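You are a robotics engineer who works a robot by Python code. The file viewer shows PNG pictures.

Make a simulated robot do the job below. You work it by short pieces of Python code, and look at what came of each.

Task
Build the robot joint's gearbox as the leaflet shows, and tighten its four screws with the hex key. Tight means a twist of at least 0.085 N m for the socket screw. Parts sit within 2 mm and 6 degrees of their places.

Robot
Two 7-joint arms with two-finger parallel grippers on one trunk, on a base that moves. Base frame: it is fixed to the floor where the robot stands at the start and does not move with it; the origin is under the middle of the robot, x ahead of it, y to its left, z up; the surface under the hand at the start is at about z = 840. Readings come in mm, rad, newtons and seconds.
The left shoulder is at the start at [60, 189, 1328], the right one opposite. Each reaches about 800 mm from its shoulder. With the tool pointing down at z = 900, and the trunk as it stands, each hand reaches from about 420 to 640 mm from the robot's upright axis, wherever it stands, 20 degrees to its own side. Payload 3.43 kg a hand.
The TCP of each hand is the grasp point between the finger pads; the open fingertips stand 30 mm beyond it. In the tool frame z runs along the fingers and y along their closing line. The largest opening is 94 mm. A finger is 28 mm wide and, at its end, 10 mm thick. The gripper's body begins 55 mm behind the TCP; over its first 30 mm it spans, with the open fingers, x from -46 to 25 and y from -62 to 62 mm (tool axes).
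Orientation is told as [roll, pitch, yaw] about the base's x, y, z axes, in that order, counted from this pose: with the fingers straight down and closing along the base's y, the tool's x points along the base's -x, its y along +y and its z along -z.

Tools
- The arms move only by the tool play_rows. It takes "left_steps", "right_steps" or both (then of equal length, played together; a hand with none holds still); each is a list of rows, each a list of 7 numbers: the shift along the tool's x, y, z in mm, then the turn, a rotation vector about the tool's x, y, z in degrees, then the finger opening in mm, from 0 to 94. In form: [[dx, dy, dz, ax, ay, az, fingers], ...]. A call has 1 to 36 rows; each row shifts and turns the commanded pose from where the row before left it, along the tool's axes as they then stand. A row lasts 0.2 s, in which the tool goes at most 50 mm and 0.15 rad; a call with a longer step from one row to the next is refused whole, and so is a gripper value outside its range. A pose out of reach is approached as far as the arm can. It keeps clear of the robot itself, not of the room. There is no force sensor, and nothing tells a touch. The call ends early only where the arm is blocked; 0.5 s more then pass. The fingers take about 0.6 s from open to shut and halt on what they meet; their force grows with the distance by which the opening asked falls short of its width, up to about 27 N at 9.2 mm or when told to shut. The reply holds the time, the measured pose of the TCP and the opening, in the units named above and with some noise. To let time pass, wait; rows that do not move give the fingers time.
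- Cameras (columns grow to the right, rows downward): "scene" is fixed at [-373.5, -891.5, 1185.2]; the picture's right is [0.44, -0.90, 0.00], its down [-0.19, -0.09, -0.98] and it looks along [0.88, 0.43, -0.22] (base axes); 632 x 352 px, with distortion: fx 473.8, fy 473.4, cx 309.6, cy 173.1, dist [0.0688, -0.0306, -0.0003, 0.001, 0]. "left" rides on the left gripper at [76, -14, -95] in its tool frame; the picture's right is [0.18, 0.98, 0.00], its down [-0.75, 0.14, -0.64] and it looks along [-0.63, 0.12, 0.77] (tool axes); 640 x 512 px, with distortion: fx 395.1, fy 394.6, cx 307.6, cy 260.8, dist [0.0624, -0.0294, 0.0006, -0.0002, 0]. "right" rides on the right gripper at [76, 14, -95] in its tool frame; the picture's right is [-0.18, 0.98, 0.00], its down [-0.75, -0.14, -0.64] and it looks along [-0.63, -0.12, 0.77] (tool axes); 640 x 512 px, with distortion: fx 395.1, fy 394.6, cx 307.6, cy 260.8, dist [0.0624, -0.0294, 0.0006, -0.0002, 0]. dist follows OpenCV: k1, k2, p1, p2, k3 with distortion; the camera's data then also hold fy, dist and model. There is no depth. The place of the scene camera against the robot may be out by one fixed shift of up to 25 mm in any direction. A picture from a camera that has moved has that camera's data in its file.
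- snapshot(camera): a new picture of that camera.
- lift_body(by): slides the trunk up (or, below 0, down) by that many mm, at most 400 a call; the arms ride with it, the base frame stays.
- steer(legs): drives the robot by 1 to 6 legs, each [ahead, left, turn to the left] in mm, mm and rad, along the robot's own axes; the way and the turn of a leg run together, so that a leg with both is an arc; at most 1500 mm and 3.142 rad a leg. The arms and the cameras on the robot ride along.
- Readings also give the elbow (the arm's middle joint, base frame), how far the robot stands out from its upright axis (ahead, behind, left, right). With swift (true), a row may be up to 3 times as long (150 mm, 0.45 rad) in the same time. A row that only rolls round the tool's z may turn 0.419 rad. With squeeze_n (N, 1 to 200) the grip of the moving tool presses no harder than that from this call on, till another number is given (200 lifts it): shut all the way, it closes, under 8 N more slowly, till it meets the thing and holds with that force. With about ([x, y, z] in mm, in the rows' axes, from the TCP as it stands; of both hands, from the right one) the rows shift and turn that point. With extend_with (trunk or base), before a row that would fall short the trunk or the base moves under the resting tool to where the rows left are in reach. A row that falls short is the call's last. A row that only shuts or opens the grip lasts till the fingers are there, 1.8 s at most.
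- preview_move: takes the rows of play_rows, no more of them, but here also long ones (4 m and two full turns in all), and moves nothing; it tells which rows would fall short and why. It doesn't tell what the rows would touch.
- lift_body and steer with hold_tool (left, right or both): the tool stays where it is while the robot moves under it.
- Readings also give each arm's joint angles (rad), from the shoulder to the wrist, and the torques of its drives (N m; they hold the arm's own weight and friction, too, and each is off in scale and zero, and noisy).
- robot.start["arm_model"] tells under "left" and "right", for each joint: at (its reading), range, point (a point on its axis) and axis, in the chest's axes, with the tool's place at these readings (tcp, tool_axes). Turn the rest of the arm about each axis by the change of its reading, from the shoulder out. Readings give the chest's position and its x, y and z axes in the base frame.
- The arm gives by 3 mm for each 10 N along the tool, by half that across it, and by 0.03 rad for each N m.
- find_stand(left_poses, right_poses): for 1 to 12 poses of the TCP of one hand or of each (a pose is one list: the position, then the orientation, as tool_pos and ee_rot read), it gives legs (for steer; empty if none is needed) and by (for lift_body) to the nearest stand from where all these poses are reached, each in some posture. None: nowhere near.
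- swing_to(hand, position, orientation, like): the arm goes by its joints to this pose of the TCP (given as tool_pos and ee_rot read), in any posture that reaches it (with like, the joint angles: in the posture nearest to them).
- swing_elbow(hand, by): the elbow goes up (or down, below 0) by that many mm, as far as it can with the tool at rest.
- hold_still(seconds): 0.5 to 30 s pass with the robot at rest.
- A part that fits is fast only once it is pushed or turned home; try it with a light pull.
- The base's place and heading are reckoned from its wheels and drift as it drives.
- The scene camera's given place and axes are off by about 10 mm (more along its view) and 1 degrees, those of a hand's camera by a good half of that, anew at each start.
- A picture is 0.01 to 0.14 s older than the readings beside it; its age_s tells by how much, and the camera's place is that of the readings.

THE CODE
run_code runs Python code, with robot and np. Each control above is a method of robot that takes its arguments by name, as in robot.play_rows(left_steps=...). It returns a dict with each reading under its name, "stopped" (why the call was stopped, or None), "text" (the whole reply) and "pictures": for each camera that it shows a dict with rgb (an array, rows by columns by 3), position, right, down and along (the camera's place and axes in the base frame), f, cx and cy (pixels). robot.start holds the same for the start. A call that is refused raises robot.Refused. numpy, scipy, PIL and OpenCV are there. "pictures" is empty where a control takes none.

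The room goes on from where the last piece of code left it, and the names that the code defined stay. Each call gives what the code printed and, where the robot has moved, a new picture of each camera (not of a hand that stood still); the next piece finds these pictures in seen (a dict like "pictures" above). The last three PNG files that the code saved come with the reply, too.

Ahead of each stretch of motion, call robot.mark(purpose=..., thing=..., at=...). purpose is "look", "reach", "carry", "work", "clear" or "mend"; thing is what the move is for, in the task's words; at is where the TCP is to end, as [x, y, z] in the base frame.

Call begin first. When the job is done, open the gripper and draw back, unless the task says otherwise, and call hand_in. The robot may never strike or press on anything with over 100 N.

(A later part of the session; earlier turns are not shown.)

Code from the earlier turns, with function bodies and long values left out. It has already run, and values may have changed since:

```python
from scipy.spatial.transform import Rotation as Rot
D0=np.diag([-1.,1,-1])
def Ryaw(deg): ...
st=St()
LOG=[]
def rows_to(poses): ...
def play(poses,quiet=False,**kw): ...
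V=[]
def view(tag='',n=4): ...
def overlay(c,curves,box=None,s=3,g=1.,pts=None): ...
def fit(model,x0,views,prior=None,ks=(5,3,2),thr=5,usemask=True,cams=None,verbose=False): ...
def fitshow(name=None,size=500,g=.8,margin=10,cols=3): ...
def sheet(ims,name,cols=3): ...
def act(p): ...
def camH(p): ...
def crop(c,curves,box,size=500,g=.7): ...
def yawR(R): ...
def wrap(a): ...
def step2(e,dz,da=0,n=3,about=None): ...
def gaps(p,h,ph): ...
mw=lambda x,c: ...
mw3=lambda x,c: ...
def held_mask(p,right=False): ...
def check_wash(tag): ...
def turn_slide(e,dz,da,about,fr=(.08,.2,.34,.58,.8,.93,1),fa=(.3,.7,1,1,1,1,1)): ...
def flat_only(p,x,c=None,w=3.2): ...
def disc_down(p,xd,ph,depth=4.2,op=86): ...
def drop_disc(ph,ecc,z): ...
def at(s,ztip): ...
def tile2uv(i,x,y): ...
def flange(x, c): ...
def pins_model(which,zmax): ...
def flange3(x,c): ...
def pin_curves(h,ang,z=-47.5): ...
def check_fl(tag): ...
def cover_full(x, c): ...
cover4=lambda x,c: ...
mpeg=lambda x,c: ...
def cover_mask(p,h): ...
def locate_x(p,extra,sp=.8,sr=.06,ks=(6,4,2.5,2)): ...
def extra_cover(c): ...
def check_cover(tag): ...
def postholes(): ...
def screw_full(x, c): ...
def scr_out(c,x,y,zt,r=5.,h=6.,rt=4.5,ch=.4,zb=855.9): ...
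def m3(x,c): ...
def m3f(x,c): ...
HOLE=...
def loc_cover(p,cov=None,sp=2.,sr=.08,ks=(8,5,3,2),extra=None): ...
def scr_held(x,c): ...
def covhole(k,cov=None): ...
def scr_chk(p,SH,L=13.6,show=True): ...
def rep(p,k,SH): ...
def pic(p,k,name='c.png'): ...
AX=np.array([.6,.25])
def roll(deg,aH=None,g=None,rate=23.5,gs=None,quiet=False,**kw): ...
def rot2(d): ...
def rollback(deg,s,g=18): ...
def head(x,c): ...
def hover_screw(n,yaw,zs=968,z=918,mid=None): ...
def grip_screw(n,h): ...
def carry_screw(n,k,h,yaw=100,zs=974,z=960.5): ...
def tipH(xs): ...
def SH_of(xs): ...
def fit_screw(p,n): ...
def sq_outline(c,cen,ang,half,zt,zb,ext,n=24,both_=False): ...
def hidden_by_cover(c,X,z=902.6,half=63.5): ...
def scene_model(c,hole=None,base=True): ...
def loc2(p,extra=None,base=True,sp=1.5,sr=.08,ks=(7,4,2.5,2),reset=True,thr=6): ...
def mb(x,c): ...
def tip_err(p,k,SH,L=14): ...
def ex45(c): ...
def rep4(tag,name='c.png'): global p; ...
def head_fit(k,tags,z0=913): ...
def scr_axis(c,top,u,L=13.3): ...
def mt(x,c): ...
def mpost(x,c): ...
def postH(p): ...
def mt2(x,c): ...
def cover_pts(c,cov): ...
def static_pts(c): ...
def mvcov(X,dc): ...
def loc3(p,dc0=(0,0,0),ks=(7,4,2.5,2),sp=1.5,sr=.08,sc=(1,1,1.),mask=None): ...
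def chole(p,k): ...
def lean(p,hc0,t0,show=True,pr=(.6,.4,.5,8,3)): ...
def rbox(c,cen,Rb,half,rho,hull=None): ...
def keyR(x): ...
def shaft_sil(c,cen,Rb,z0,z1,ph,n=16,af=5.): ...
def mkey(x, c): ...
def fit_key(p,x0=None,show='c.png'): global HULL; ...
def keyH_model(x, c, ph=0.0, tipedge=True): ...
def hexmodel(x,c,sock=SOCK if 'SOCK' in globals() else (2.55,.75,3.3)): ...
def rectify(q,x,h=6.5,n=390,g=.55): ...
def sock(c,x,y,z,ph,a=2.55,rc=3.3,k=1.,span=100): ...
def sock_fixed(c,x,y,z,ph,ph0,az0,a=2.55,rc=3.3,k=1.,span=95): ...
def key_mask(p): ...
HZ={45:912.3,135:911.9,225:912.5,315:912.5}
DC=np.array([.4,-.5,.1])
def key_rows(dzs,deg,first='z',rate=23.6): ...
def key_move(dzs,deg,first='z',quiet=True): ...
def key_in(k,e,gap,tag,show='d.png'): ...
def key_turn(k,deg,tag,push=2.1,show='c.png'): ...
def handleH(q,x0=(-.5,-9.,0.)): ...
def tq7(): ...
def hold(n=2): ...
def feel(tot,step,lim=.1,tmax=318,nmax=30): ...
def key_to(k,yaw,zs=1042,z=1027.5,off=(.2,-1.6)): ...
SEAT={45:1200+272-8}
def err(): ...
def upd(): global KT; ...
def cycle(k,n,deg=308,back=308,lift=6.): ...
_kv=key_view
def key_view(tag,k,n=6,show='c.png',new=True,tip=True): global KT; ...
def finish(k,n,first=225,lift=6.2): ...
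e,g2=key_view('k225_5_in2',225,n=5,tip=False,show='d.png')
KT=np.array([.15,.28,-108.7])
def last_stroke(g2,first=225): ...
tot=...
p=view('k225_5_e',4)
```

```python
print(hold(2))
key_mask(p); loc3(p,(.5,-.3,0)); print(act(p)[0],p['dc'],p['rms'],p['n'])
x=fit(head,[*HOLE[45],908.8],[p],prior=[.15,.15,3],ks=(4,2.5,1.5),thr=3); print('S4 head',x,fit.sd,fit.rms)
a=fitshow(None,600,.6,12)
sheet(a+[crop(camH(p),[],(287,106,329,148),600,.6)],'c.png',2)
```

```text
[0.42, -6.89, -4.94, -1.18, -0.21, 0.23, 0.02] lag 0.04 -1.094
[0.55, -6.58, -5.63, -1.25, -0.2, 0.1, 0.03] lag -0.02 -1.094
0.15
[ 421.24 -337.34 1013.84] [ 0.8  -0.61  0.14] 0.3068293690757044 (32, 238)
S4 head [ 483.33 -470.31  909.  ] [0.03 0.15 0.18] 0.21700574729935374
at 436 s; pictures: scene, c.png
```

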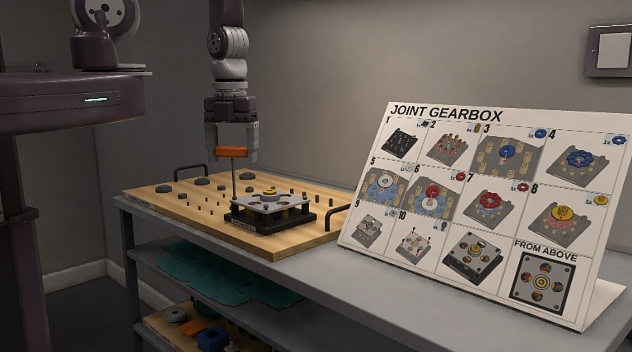

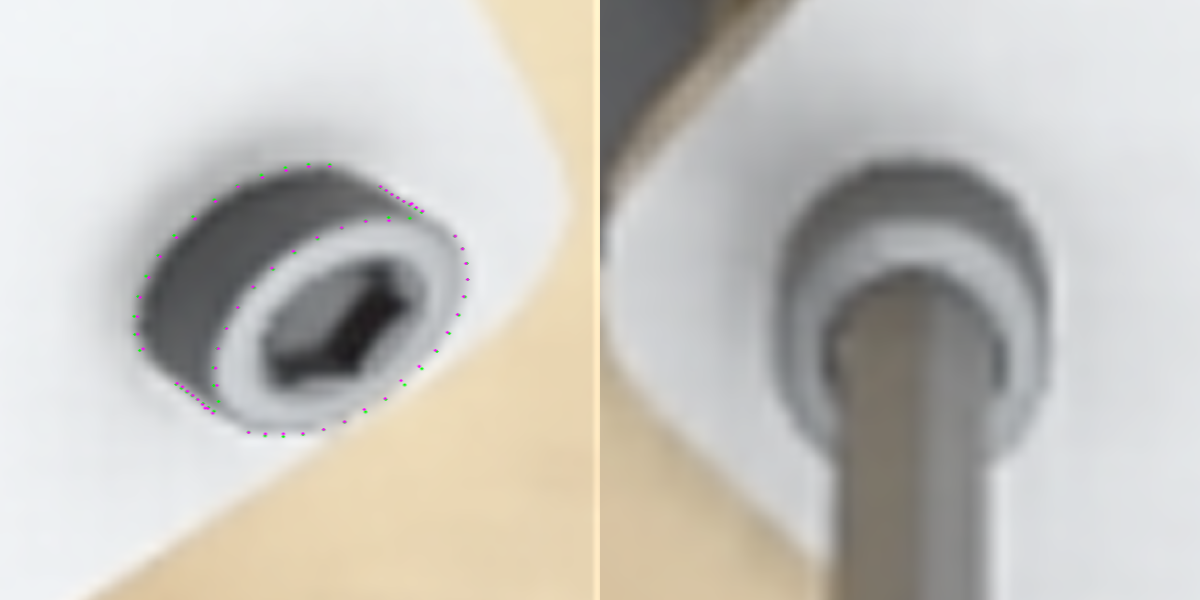

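```python
tot=feel(tot,4,nmax=1)
assert tq7()>.12
print(robot.preview_move(left_steps=rows_to([(np.r_[HOLE[315],1030],Ryaw(-100),0),(np.r_[HOLE[315],1025],Ryaw(0),0),(np.r_[HOLE[315],1016],Ryaw(97),0)]))['text'])
SEAT[225]=1200+250-8; HZ[225]=908.3; HZ[315]=912.4
key_to(315,96.5,off=(.5,-1.8))
e,gap=key_view('key_315',315,n=8)
```

```text
271: 0.29 (lag 0.49) [0.58, -5.89, -4.85, -0.98, -0.38, 0.07, -0.12] 
t 436.0
every row is in reach
35 8.317307692307736
every row is in reach
t 443.6 cmd [ 385.2  -433.18 1027.5 ] [ 0.   0.  96.5] meas [386.7, -436.4, 1027.5] [ 0.   -0.06 96.26] w 74.9  
[0.445, 0.361, 0.471, 2.168, 0.003, 0.14, 2.82] [5.76, -0.175]
key_315 headH [   0.83    0.57 -113.96] (post [1.07 0.62] n 51 rms 0.26) tip [0.13 0.44] eH [-0.68 -0.29] gap 5.3 a-c [ 0.95 -2.96 -1.15] dc [ 0.56 -0.36  0.16] rms 0.21 tq [0.67, -9.39, -5.98, -1.88, -0.14, 0.03, 0.18]
at 444 s; pictures: scene, left, c.png
```

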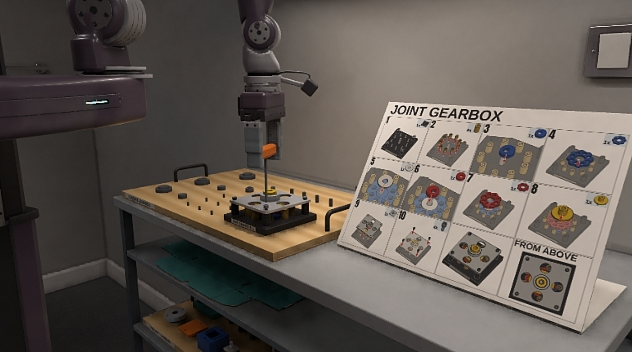

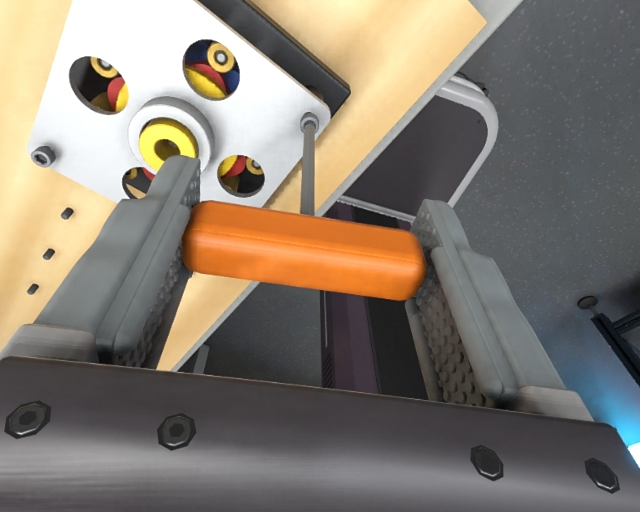

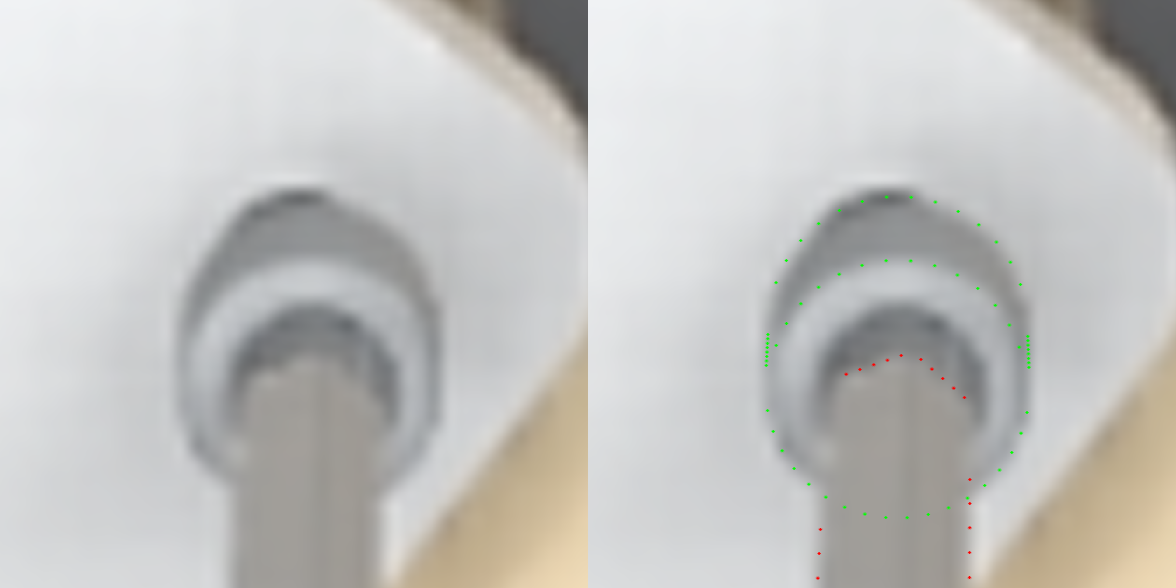

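```python
print([(round(l['r']['clock']),l['r']['left_gripper_width']) for l in LOG[-26:]])
for q in V[-12:]: print(q['tag'],handleH(q),q['r']['left_gripper_width'],q.get('kx',np.zeros(6))[[0,1,4]])
qa=[q for q in V if q['tag']=='key_225'][0]
sheet([overlay(camH(q),[],(140,140,480,330),2.6,.7) for q in(qa,p)],'c.png',1)
```

```text
[(355, 73.1), (358, 73.1), (362, 73.1), (363, 73.1), (366, 73.1), (370, 73.1), (372, 73.1), (373, 73.1), (386, 73.2), (393, 73.2), (395, 73.2), (396, 73.2), (399, 73.2), (403, 73.2), (404, 73.2), (408, 73.2), (411, 73.2), (412, 73.2), (416, 73.2), (420, 74.9), (420, 74.9), (424, 74.9), (428, 74.9), (429, 74.9), (429, 74.9), (444, 74.9)]
k225_2_end [-0.5  -9.85  0.1 ] 73.2 [0.22 0.21 0.18]
k225_3_up [-0.5  -9.82  0.08] 73.2 [0.18 0.19 0.4 ]
k225_3_in [-0.5  -9.83  0.07] 73.2 [0.18 0.21 0.38]
k225_3_end [-0.5  -9.71  0.09] 73.2 [0.18 0.29 0.22]
k225_4_up [-0.5  -9.69  0.08] 74.9 [ 0.45 -0.43 -0.48]
k225_4_in [-0.5  -9.69  0.06] 74.9 [ 0.45 -0.43 -0.46]
k225_4_end [-0.5  -9.63  0.12] 74.9 [ 0.45  0.05 -0.38]
k225_5_up [-0.5  -9.3   0.57] 74.9 [ 0.59  0.3  -0.45]
k225_5_in [-0.5  -9.31  0.59] 74.9 [ 0.59  0.3  -0.44]
k225_5_in2 [-0.5  -9.32  0.62] 74.9 [ 0.59  0.33 -0.49]
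k225_5_e [-0.5  -9.15  0.79] 74.9 [0. 0. 0.]
key_315 [-0.5  -9.22  0.64] 74.9 [ 0.13  0.44 -0.43]
at 444 s; pictures: c.png
```

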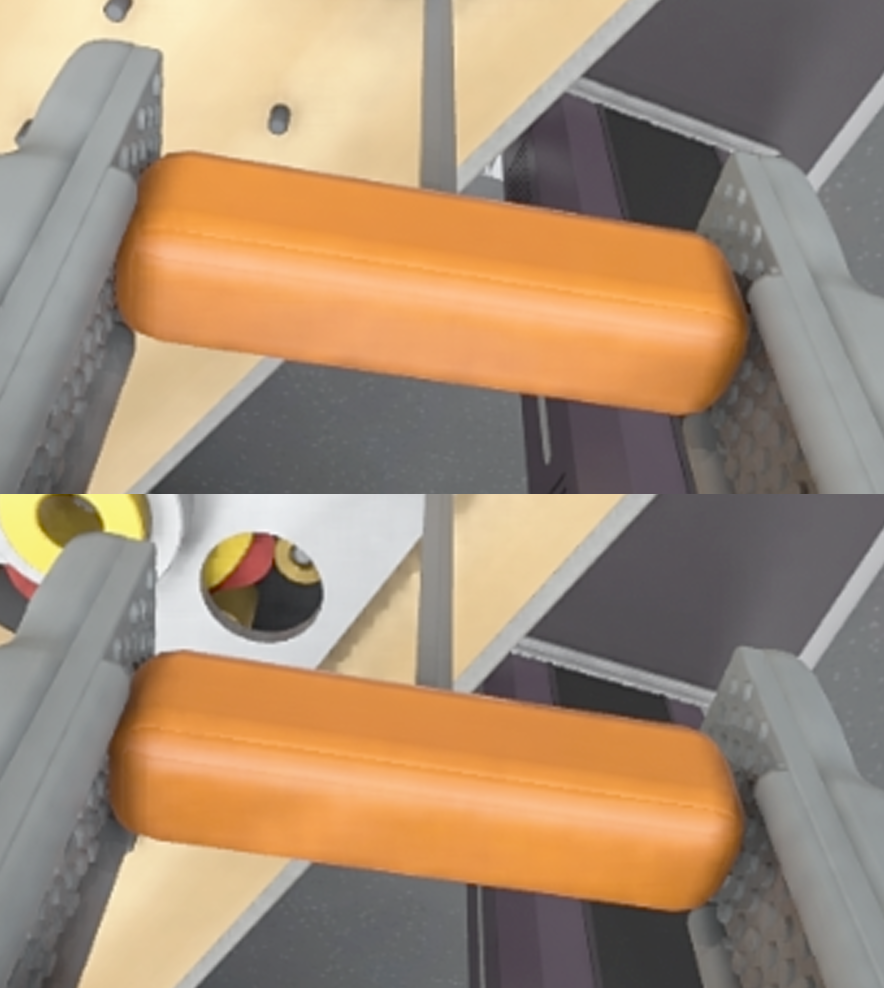

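```python
KT=np.array([.13,.44,-108.7])
def seat_key(k,e,gap,tag):
    """lower into the socket; one more short step if it stopped high"""
    j2=st.r['left_joint torques'][1]
    step2(.6*e,gap+2.9,n=3)
    e,g2=key_view(tag+'_in',k,n=4,tip=False,show='d.png')
    if g2>-1.5 and st.r['left_joint torques'][1]-j2<1.0:
        step2(.5*e,1.6,n=2); e,g2=key_view(tag+'_in2',k,n=4,tip=False,show='d.png')
    assert g2<-1.5,'not in'
    return e,g2
def cycle(k,n,deg=308,back=308,lift=6.):
    upd(); key_move([-lift/2]*2,-back)
    e,gap=key_view('k%d_%d_up'%(k,n),k,n=5,tip=False,show=None)
    assert np.linalg.norm(e)<1.7 and gap>.2,'off'
    e,g2=seat_key(k,e,gap,'k%d_%d'%(k,n))
    if deg: return key_turn(k,deg,'k%d_%d'%(k,n),push=3.4+g2+1.4)
    return e,g2
step2(.7*err(),gap-1.9)
e,gap=key_view('key_315b',315,tip=False,show='e.png')
assert np.linalg.norm(e)<1.2
e,g2=seat_key(315,e,gap,'k315_1')
robot.mark(purpose='work',thing='screw 3',at=[st.p[0],st.p[1],st.p[2]-3])
e,gap=key_turn(315,308,'k315_1',push=3.4+g2+2.0)
print(st.r['left_joint angles'],st.r['left_gripper_width'])
```

```text
key_315b headH [  -0.18    0.84 -110.94] (post [0.09 0.85] n 52 rms 0.28) tip [0.13 0.42] eH [ 0.31 -0.4 ] gap 2.2 a-c [ 1.19 -2.42 -0.81] dc [ 0.53 -0.38  0.15] rms 0.21 tq [0.25, -9.64, -5.84, -1.8, -0.13, -0.01, 0.21]
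k315_1_in headH [  -0.07    0.24 -105.21] (post [0.24 0.33] n 48 rms 0.30) tip [0.13 0.45] eH [0.2  0.18] gap -3.5 a-c [ 0.67 -2.39 -1.4 ] dc [ 0.55 -0.42  0.12] rms 0.22 tq [0.41, -8.22, -5.66, -1.7, -0.05, 0.29, 0.2]
k315_1_end headH [   0.28    0.41 -105.01] (post [-1.27  0.45] n 44 rms 0.26) tip [0.13 0.45] eH [-0.15  0.04] gap -3.7 a-c [-0.33 -1.29 -0.53] dc [-0.44 -0.06 -0.41] rms 0.21 tq [0.9, -8.43, -5.43, -1.23, -0.03, 0.08, 0.16]
TCP z 1016.57  head by key 910.97  head by count 911.57 yaw [ -0.34   0.06 148.28]
[0.438, 0.431, 0.426, 2.19, -0.049, 0.096, -2.498] 74.9
at 449 s; pictures: scene, left, e.png, d.png, c.png
```

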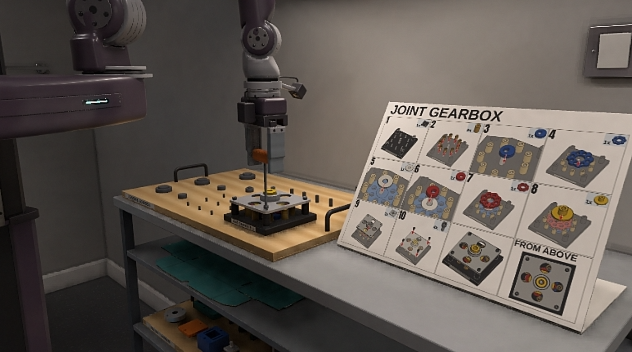

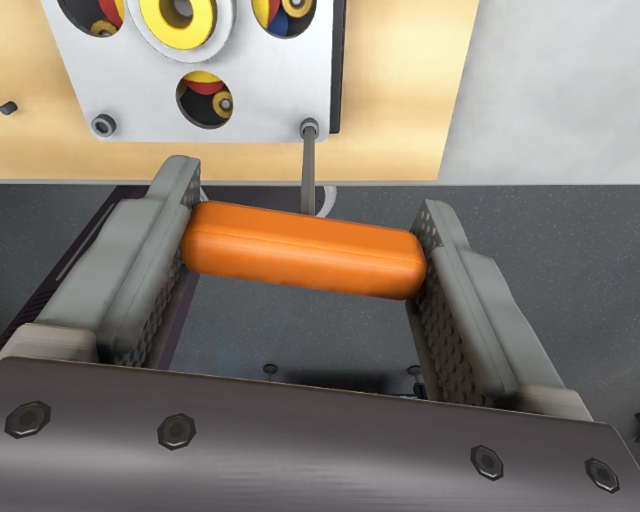

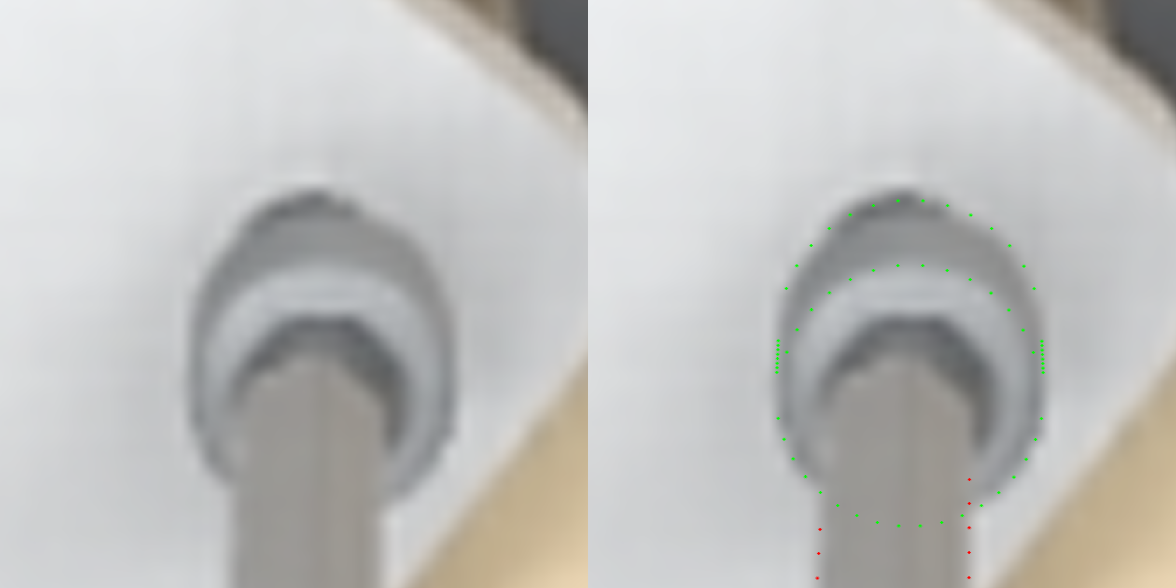

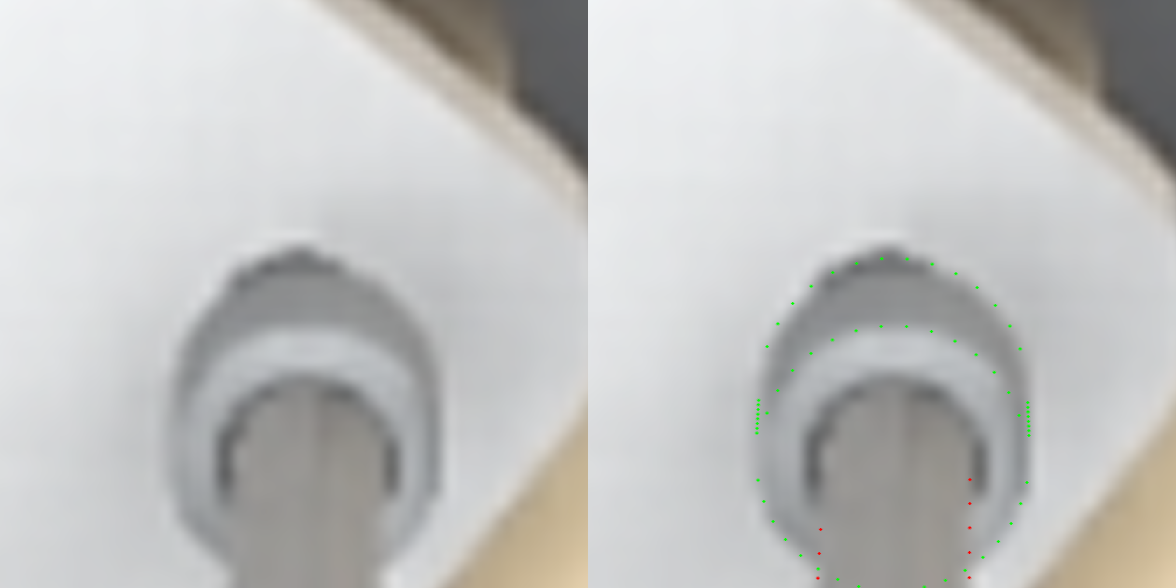

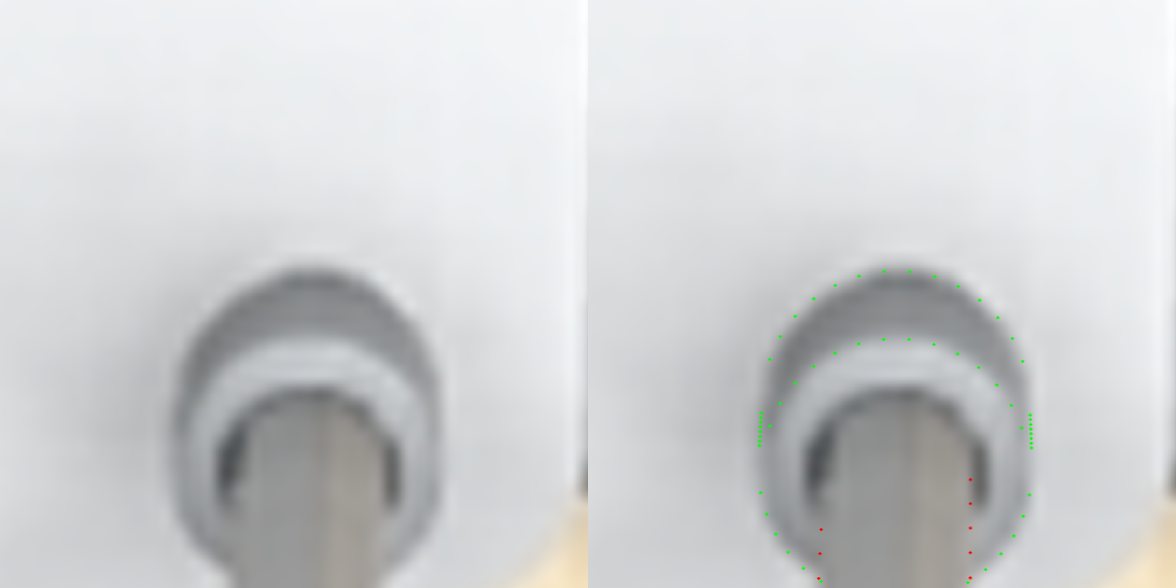

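```python
def key_view(tag,k,n=6,show='c.png',new=True,tip=True):
    global KT,DC
    DC=np.array([.55,-.4,.1]); e,gap=_kv(tag,k,n,show,new,tip); KT=np.array([KT[0],p['kx'][1],KT[2]]); return err(),gap
for n in(2,3,4):
    cycle(315,n); print(handleH(p),st.r['left_gripper_width'])
    assert abs(handleH(p)[2])<3
```

```text
k315_2_up headH [   1.16   -0.49 -111.56] (post [ 1.5  -0.42] n 46 rms 0.26) tip [0.24 0.48] eH [-0.92  0.94] gap 2.9 a-c [ 0.41 -3.65  0.02] dc [ 0.61 -0.44  0.18] rms 0.23 tq [0.94, -9.42, -6.29, -1.69, -0.12, 0.16, 0.22]
k315_2_in headH [   0.21    0.51 -106.18] (post [0.39 0.62] n 48 rms 0.24) tip [0.24 0.5 ] eH [ 0.03 -0.04] gap -2.5 a-c [ 0.87 -2.99  0.4 ] dc [ 0.6  -0.31  0.18] rms 0.22 tq [0.41, -9.21, -6.03, -1.94, -0.03, 0.0, 0.14]
k315_2_end headH [   0.2     0.54 -105.04] (post [-1.53  0.55] n 47 rms 0.29) tip [0.24 0.53] eH [ 0.04 -0.04] gap -3.7 a-c [-1.02 -1.4   0.7 ] dc [-0.49 -0.1  -0.47] rms 0.23 tq [0.73, -7.61, -4.64, -1.31, -0.07, 0.0, 0.16]
TCP z 1015.77  head by key 910.17  head by count 910.73 yaw [ -0.29   0.17 148.57]
[-0.5 -9.2  0.6] 74.9
k315_3_up headH [  -0.68    0.17 -108.63] (post [-0.41  0.28] n 52 rms 0.25) tip [0.26 0.61] eH [0.94 0.37] gap -0.1 a-c [ 0.68 -2.39 -1.7 ] dc [ 0.66 -0.39  0.19] rms 0.23 tq [0.38, -9.42, -5.69, -1.57, -0.09, -0.02, 0.17]
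Traceback (most recent call last):
  File "code215", line 5, in <module>
    cycle(315,n); print(handleH(p),st.r['left_gripper_width'])
    ~~~~~^^^^^^^
  File "code214", line 14, in cycle
    assert np.linalg.norm(e)<1.7 and gap>.2,'off'
           ^^^^^^^^^^^^^^^^^^^^^^^^^^^^^^^^
AssertionError: off
at 461 s; pictures: scene, left, d.png, c.png
```

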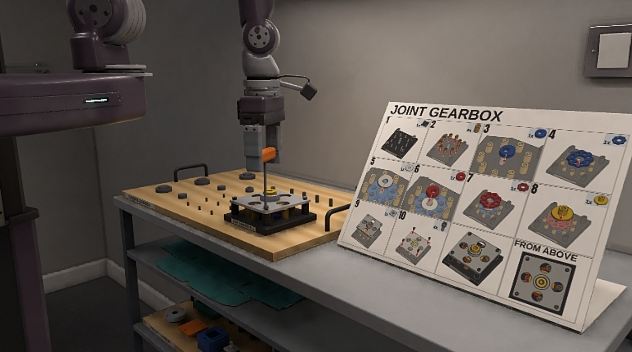

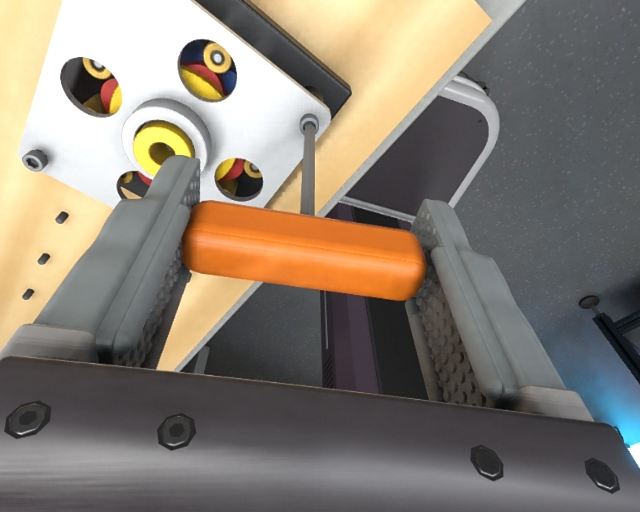

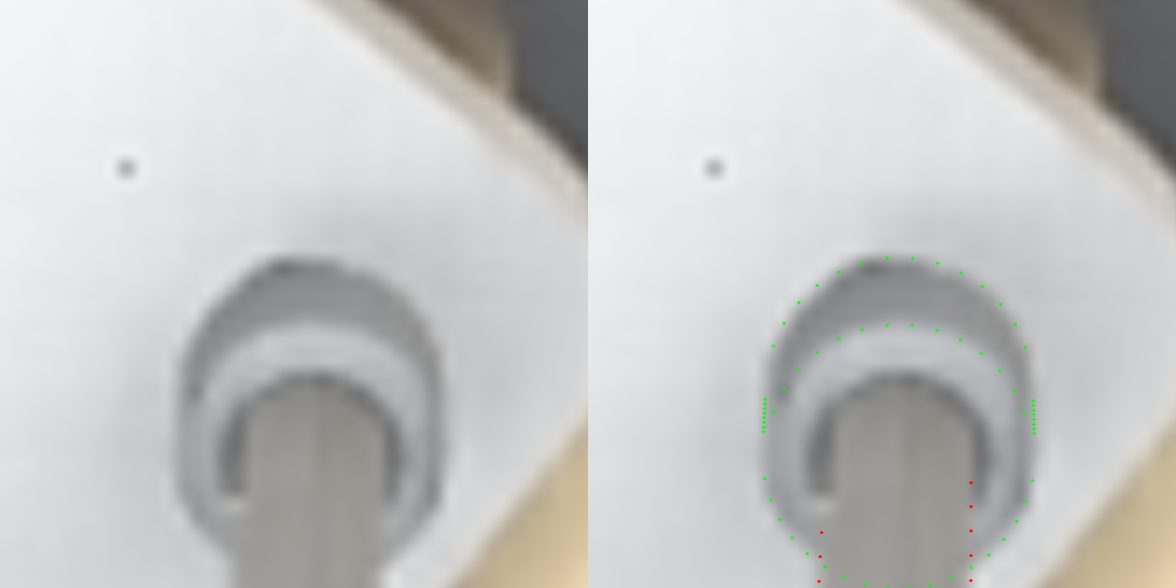

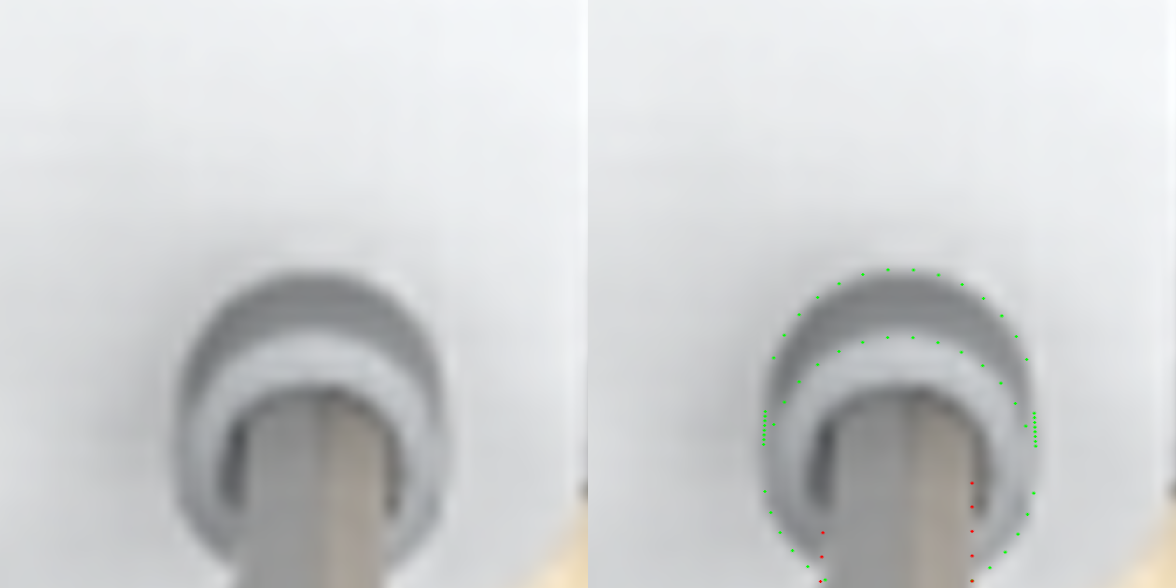

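```python
e=err(); q0=st.p.copy()
play([(q0-np.r_[.65*e,-.2],st.R,0),(q0-np.r_[.65*e,1.4],st.R,0),(q0-np.r_[.65*e,2.8],st.R,0)],quiet=True)
e,g2=key_view('k315_3_in',315,n=5,tip=False,show='d.png')
def cycle(k,n,deg=308,back=308):
    lift=float(np.clip((act(p)[0]-st.p)[2]+6.9,5.8,8.)); upd(); key_move([-lift/2]*2,-back)
    e,gap=key_view('k%d_%d_up'%(k,n),k,n=5,tip=False,show=None)
    assert np.linalg.norm(e)<1.7 and gap>.2,'off'
    e,g2=seat_key(k,e,gap,'k%d_%d'%(k,n))
    if deg: return key_turn(k,deg,'k%d_%d'%(k,n),push=3.4+g2+1.4)
    return e,g2
if g2<-1.6:
    key_turn(315,308,'k315_3',push=3.4+g2+1.4)
    cycle(315,4); print(handleH(p),st.r['left_gripper_width'])
```

```text
k315_3_in headH [  -0.02    0.5  -105.47] (post [0.17 0.61] n 49 rms 0.25) tip [0.26 0.65] eH [0.28 0.11] gap -3.2 a-c [ 0.65 -2.23 -2.07] dc [ 0.62 -0.38  0.15] rms 0.22 tq [0.55, -9.39, -5.78, -1.59, -0.07, 0.27, 0.19]
k315_3_end headH [   0.16    0.56 -105.49] (post [-0.94  0.71] n 46 rms 0.28) tip [0.26 0.55] eH [0.1  0.09] gap -3.2 a-c [-0.78 -1.13 -1.31] dc [ 0.03 -0.01 -0.24] rms 0.20 tq [0.78, -8.48, -5.33, -1.22, -0.12, 0.08, 0.25]
TCP z 1015.39  head by key 909.79  head by count 909.90 yaw [ -0.17   0.17 148.51]
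k315_4_up headH [   0.15    1.88 -111.52] (post [0.57 1.99] n 51 rms 0.26) tip [0.25 0.61] eH [ 0.1  -1.33] gap 2.8 a-c [ 1.64 -2.37 -1.07] dc [ 0.74 -0.44  0.23] rms 0.24 tq [0.98, -9.37, -6.09, -2.06, 0.01, 0.08, 0.18]
k315_4_in headH [   1.35    1.25 -108.56] (post [1.49 1.31] n 45 rms 0.27) tip [0.25 0.62] eH [-1.1  -0.64] gap -0.1 a-c [ 1.68 -2.95  1.69] dc [ 0.57 -0.3   0.22] rms 0.20 tq [0.46, -8.25, -4.34, -0.96, 0.25, 0.3, -0.02]
Traceback (most recent call last):
  File "code216", line 13, in <module>
    cycle(315,4); print(handleH(p),st.r['left_gripper_width'])
    ~~~~~^^^^^^^
  File "code216", line 8, in cycle
    e,g2=seat_key(k,e,gap,'k%d_%d'%(k,n))
         ~~~~~~~~^^^^^^^^^^^^^^^^^^^^^^^^
  File "code214", line 9, in seat_key
    assert g2<-1.5,'not in'
           ^^^^^^^
AssertionError: not in
at 470 s; pictures: scene, c.png, d.png
```

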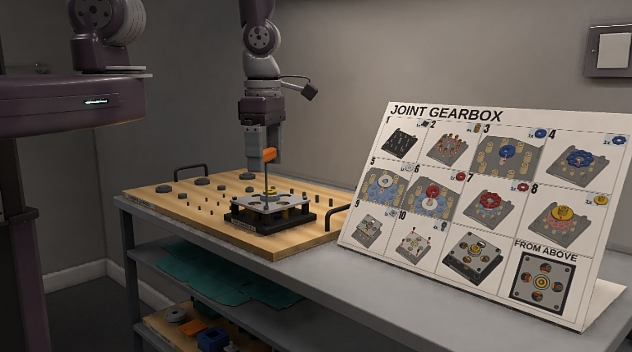

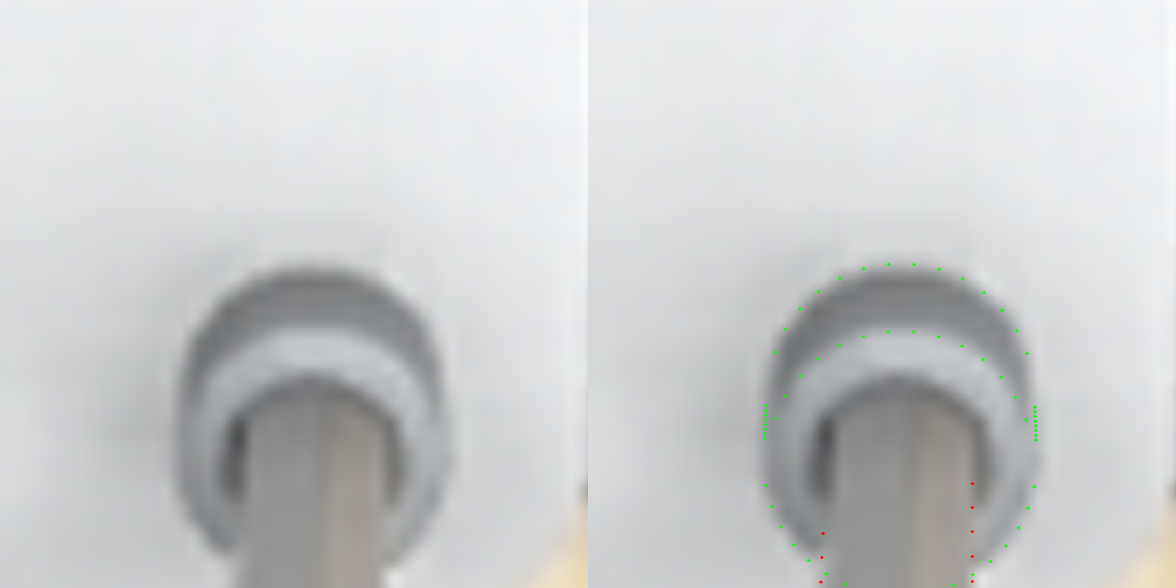

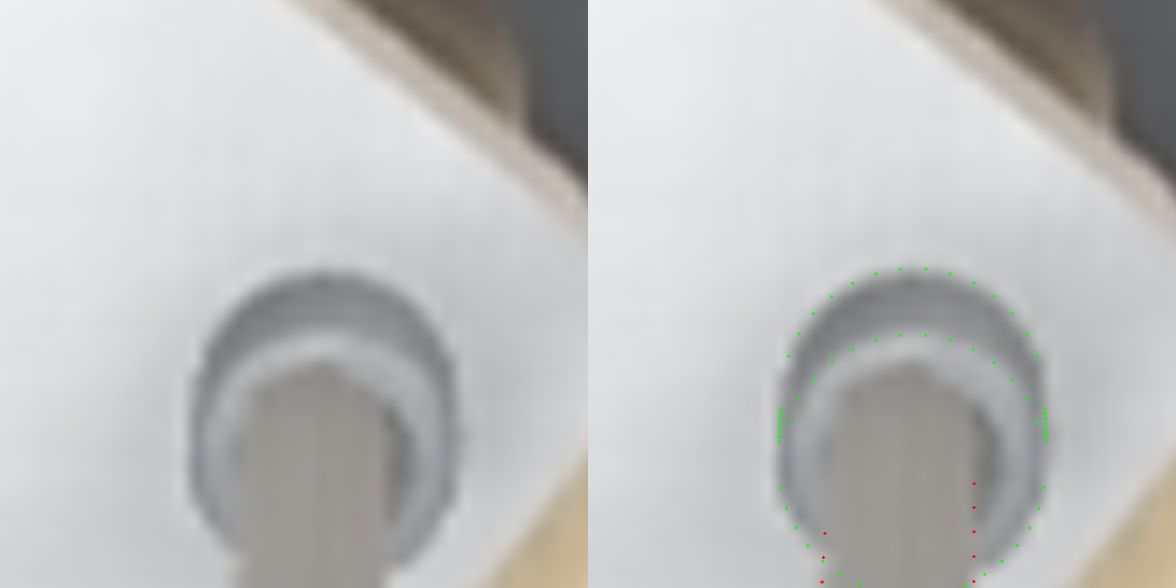

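```python
robot.mark(purpose='mend',thing='screw 3',at=[st.p[0],st.p[1],st.p[2]])
e=err(); q0=st.p.copy()
play([(q0+[0,0,2.4],st.R,0),(q0-np.r_[.4*e,-3.9],st.R,0),(q0-np.r_[.6*e,-4.1],st.R,0)],quiet=True)
e,gap=key_view('k315_4_up2',315,n=5,tip=False,show='e.png')
if np.linalg.norm(e)<1.:
    e,g2=seat_key(315,e,gap,'k315_4b')
    robot.mark(purpose='work',thing='screw 3',at=[st.p[0],st.p[1],st.p[2]-2])
    key_turn(315,308,'k315_4',push=3.4+g2+1.4); print(handleH(p),st.r['left_gripper_width'])
```

```text
k315_4_up2 headH [  -1.35   -0.38 -109.4 ] (post [-1.13 -0.35] n 51 rms 0.17) tip [0.25 0.62] eH [1.61 1.01] gap 0.7 a-c [ 0.18 -1.64 -1.57] dc [ 0.52 -0.4   0.16] rms 0.22 tq [0.41, -9.37, -5.72, -1.68, 0.01, 0.01, 0.13]
at 471 s; pictures: scene, e.png
```

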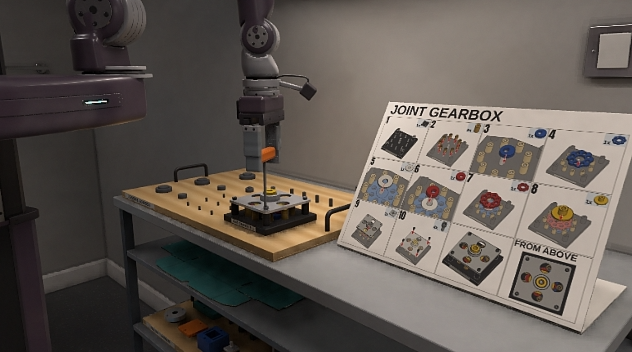

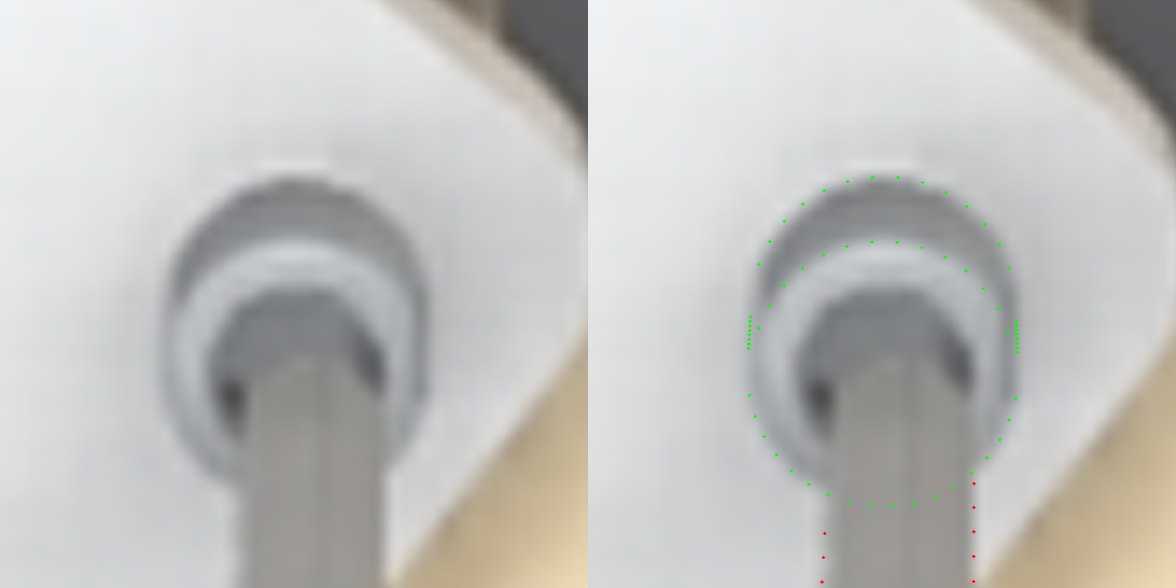

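```python
e=err(); q0=st.p.copy()
play([(q0-np.r_[.4*e,0],st.R,0),(q0-np.r_[.58*e,.3],st.R,0)],quiet=True)
e,gap=key_view('k315_4_up3',315,n=5,tip=False,show='e.png')
if np.linalg.norm(e)<1.:
    e,g2=seat_key(315,e,gap,'k315_4b')
    robot.mark(purpose='work',thing='screw 3',at=[st.p[0],st.p[1],st.p[2]-2])
    key_turn(315,308,'k315_4',push=3.4+g2+1.4); print(handleH(p),st.r['left_gripper_width'])
```

```text
k315_4_up3 headH [   1.13    0.47 -109.22] (post [1.32 0.49] n 50 rms 0.27) tip [0.25 0.63] eH [-0.87  0.15] gap 0.5 a-c [ 0.83 -3.07 -1.46] dc [ 0.62 -0.36  0.17] rms 0.21 tq [0.79, -9.93, -5.74, -1.58, -0.01, -0.02, 0.16]
k315_4b_in headH [  -0.05    0.56 -106.21] (post [0.13 0.69] n 51 rms 0.29) tip [0.25 0.64] eH [0.3  0.07] gap -2.5 a-c [ 0.96 -2.17 -1.05] dc [ 0.7  -0.36  0.16] rms 0.21 tq [0.99, -9.58, -5.64, -1.14, -0.05, 0.21, 0.16]
k315_4_end headH [   0.37    0.77 -105.35] (post [0.21 1.15] n 45 rms 0.32) tip [0.25 0.7 ] eH [-0.12 -0.13] gap -3.4 a-c [ 1.14 -1.82 -0.42] dc [0.81 0.13 0.07] rms 0.18 tq [0.3, -9.37, -4.77, -1.31, -0.14, 0.1, 0.23]
TCP z 1014.42  head by key 908.82  head by count 909.07 yaw [ -0.29   0.   148.51]
[-0.5  -9.23  0.61] 75.0
at 477 s; pictures: scene, left, e.png, d.png, c.png
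```

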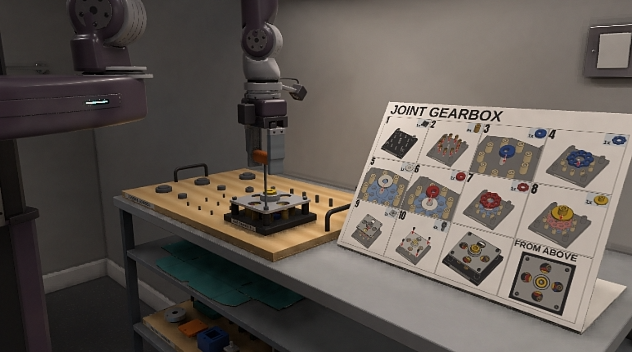

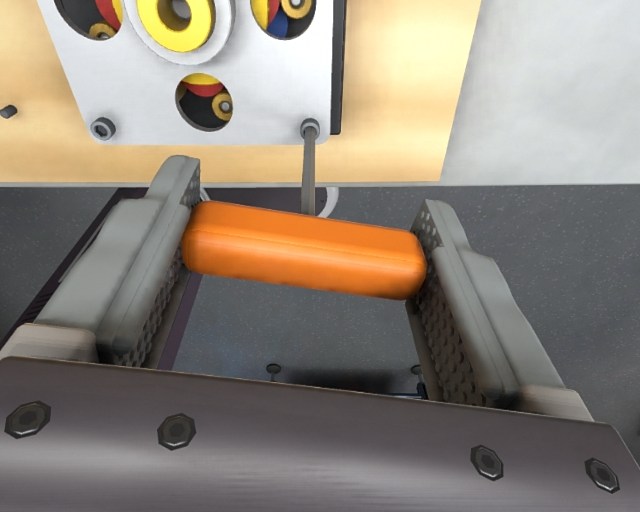

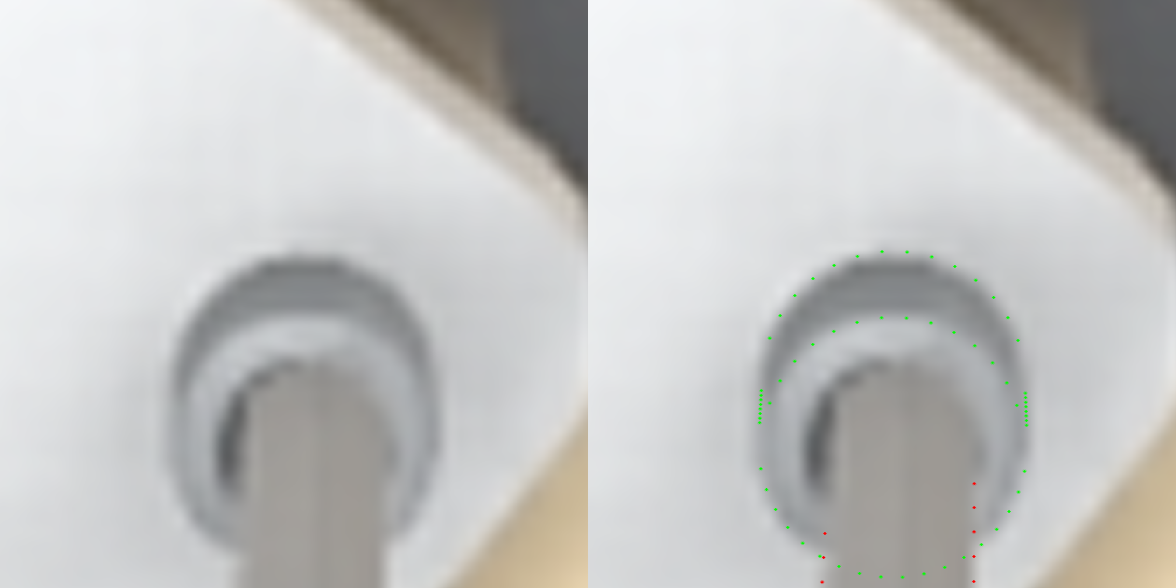

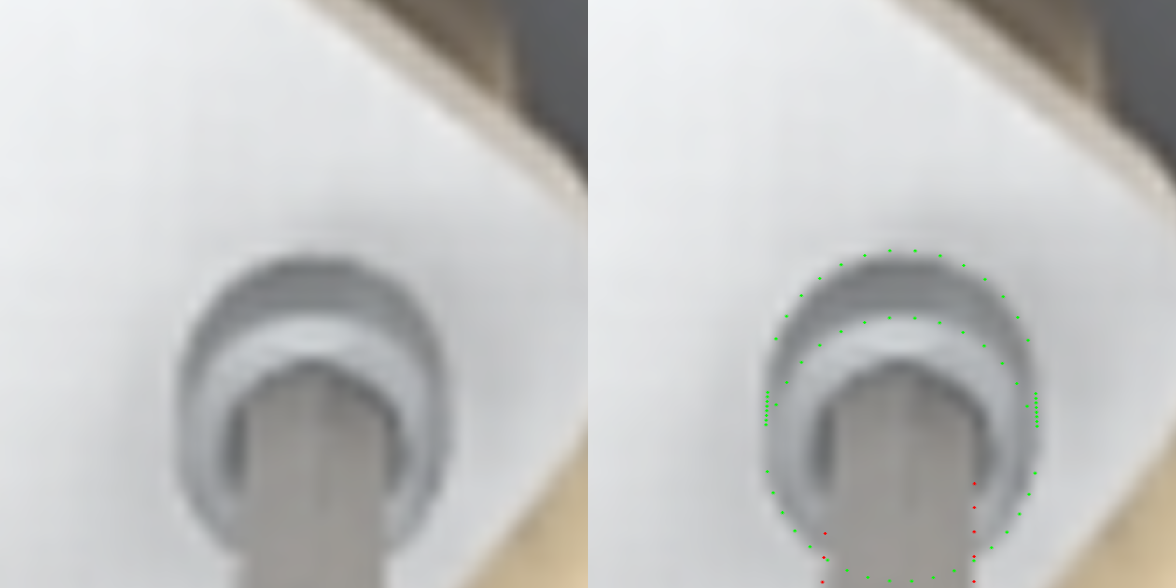

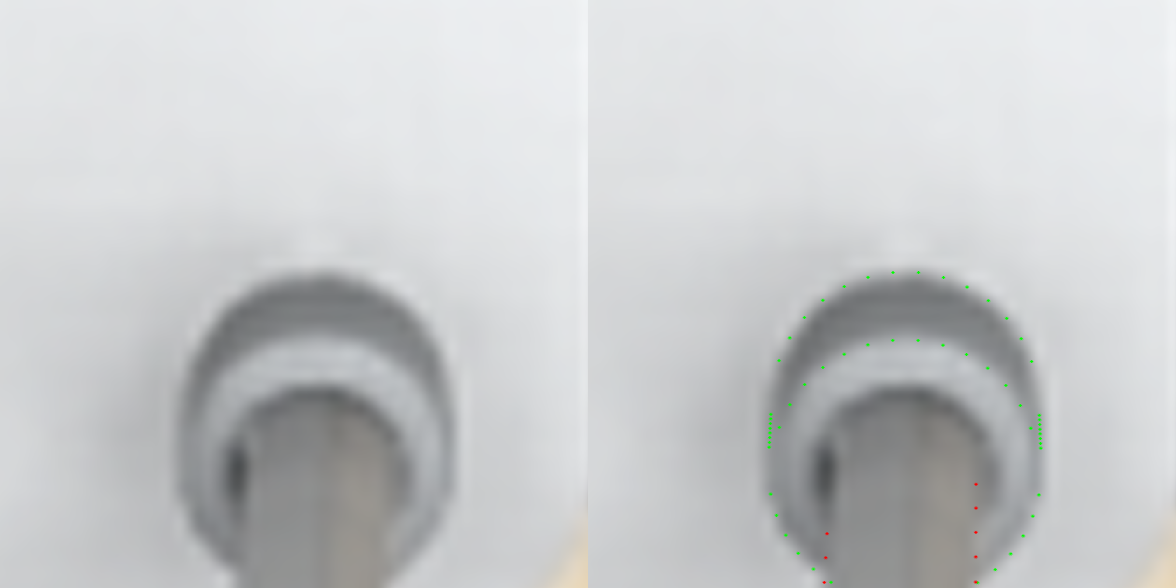

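```python
e,g2=cycle(315,5,deg=0)
tot=last_stroke(g2,228)
if tq7()<.11: tot=feel(tot,12,lim=.1)
p=view('k315_5_e',4); print(handleH(p),st.r['left_joint angles'],st.r['left_gripper_width'])
```

```text
k315_5_up headH [   0.38   -0.47 -111.04] (post [ 0.58 -0.45] n 51 rms 0.29) tip [0.35 0.73] eH [-0.03  1.17] gap 2.3 a-c [ 0.14 -2.8  -1.21] dc [ 0.59 -0.39  0.15] rms 0.23 tq [0.86, -10.17, -5.49, -1.42, -0.04, 0.03, 0.23]
k315_5_in headH [   0.05    0.86 -106.1 ] (post [0.2  1.06] n 52 rms 0.26) tip [0.35 0.74] eH [ 0.31 -0.13] gap -2.6 a-c [ 1.15 -2.23 -0.92] dc [ 0.75 -0.32  0.18] rms 0.20 tq [1.06, -10.36, -5.48, -1.82, -0.82, 0.14, 0.58]
228 -0.09 lag -0.11 [1.53, -9.07, -4.44, -0.07, -0.25, 0.69, 0.26] [0.447, 0.583, 0.19, 2.342, 0.03, 0.019, -1.185] 
240: -0.03 (lag -0.26) [1.3, -8.87, -3.51, 0.02, -0.13, 0.95, 0.2] 
252: 0.18 (lag -0.12) [0.95, -9.47, -4.57, -0.61, 0.23, 0.73, -0.01] 
t 486.7
[-0.5  -8.86  0.92] [0.445, 0.546, 0.25, 2.302, -0.003, 0.04, -1.569] 75.0
at 487 s; pictures: scene, left, d.png
```

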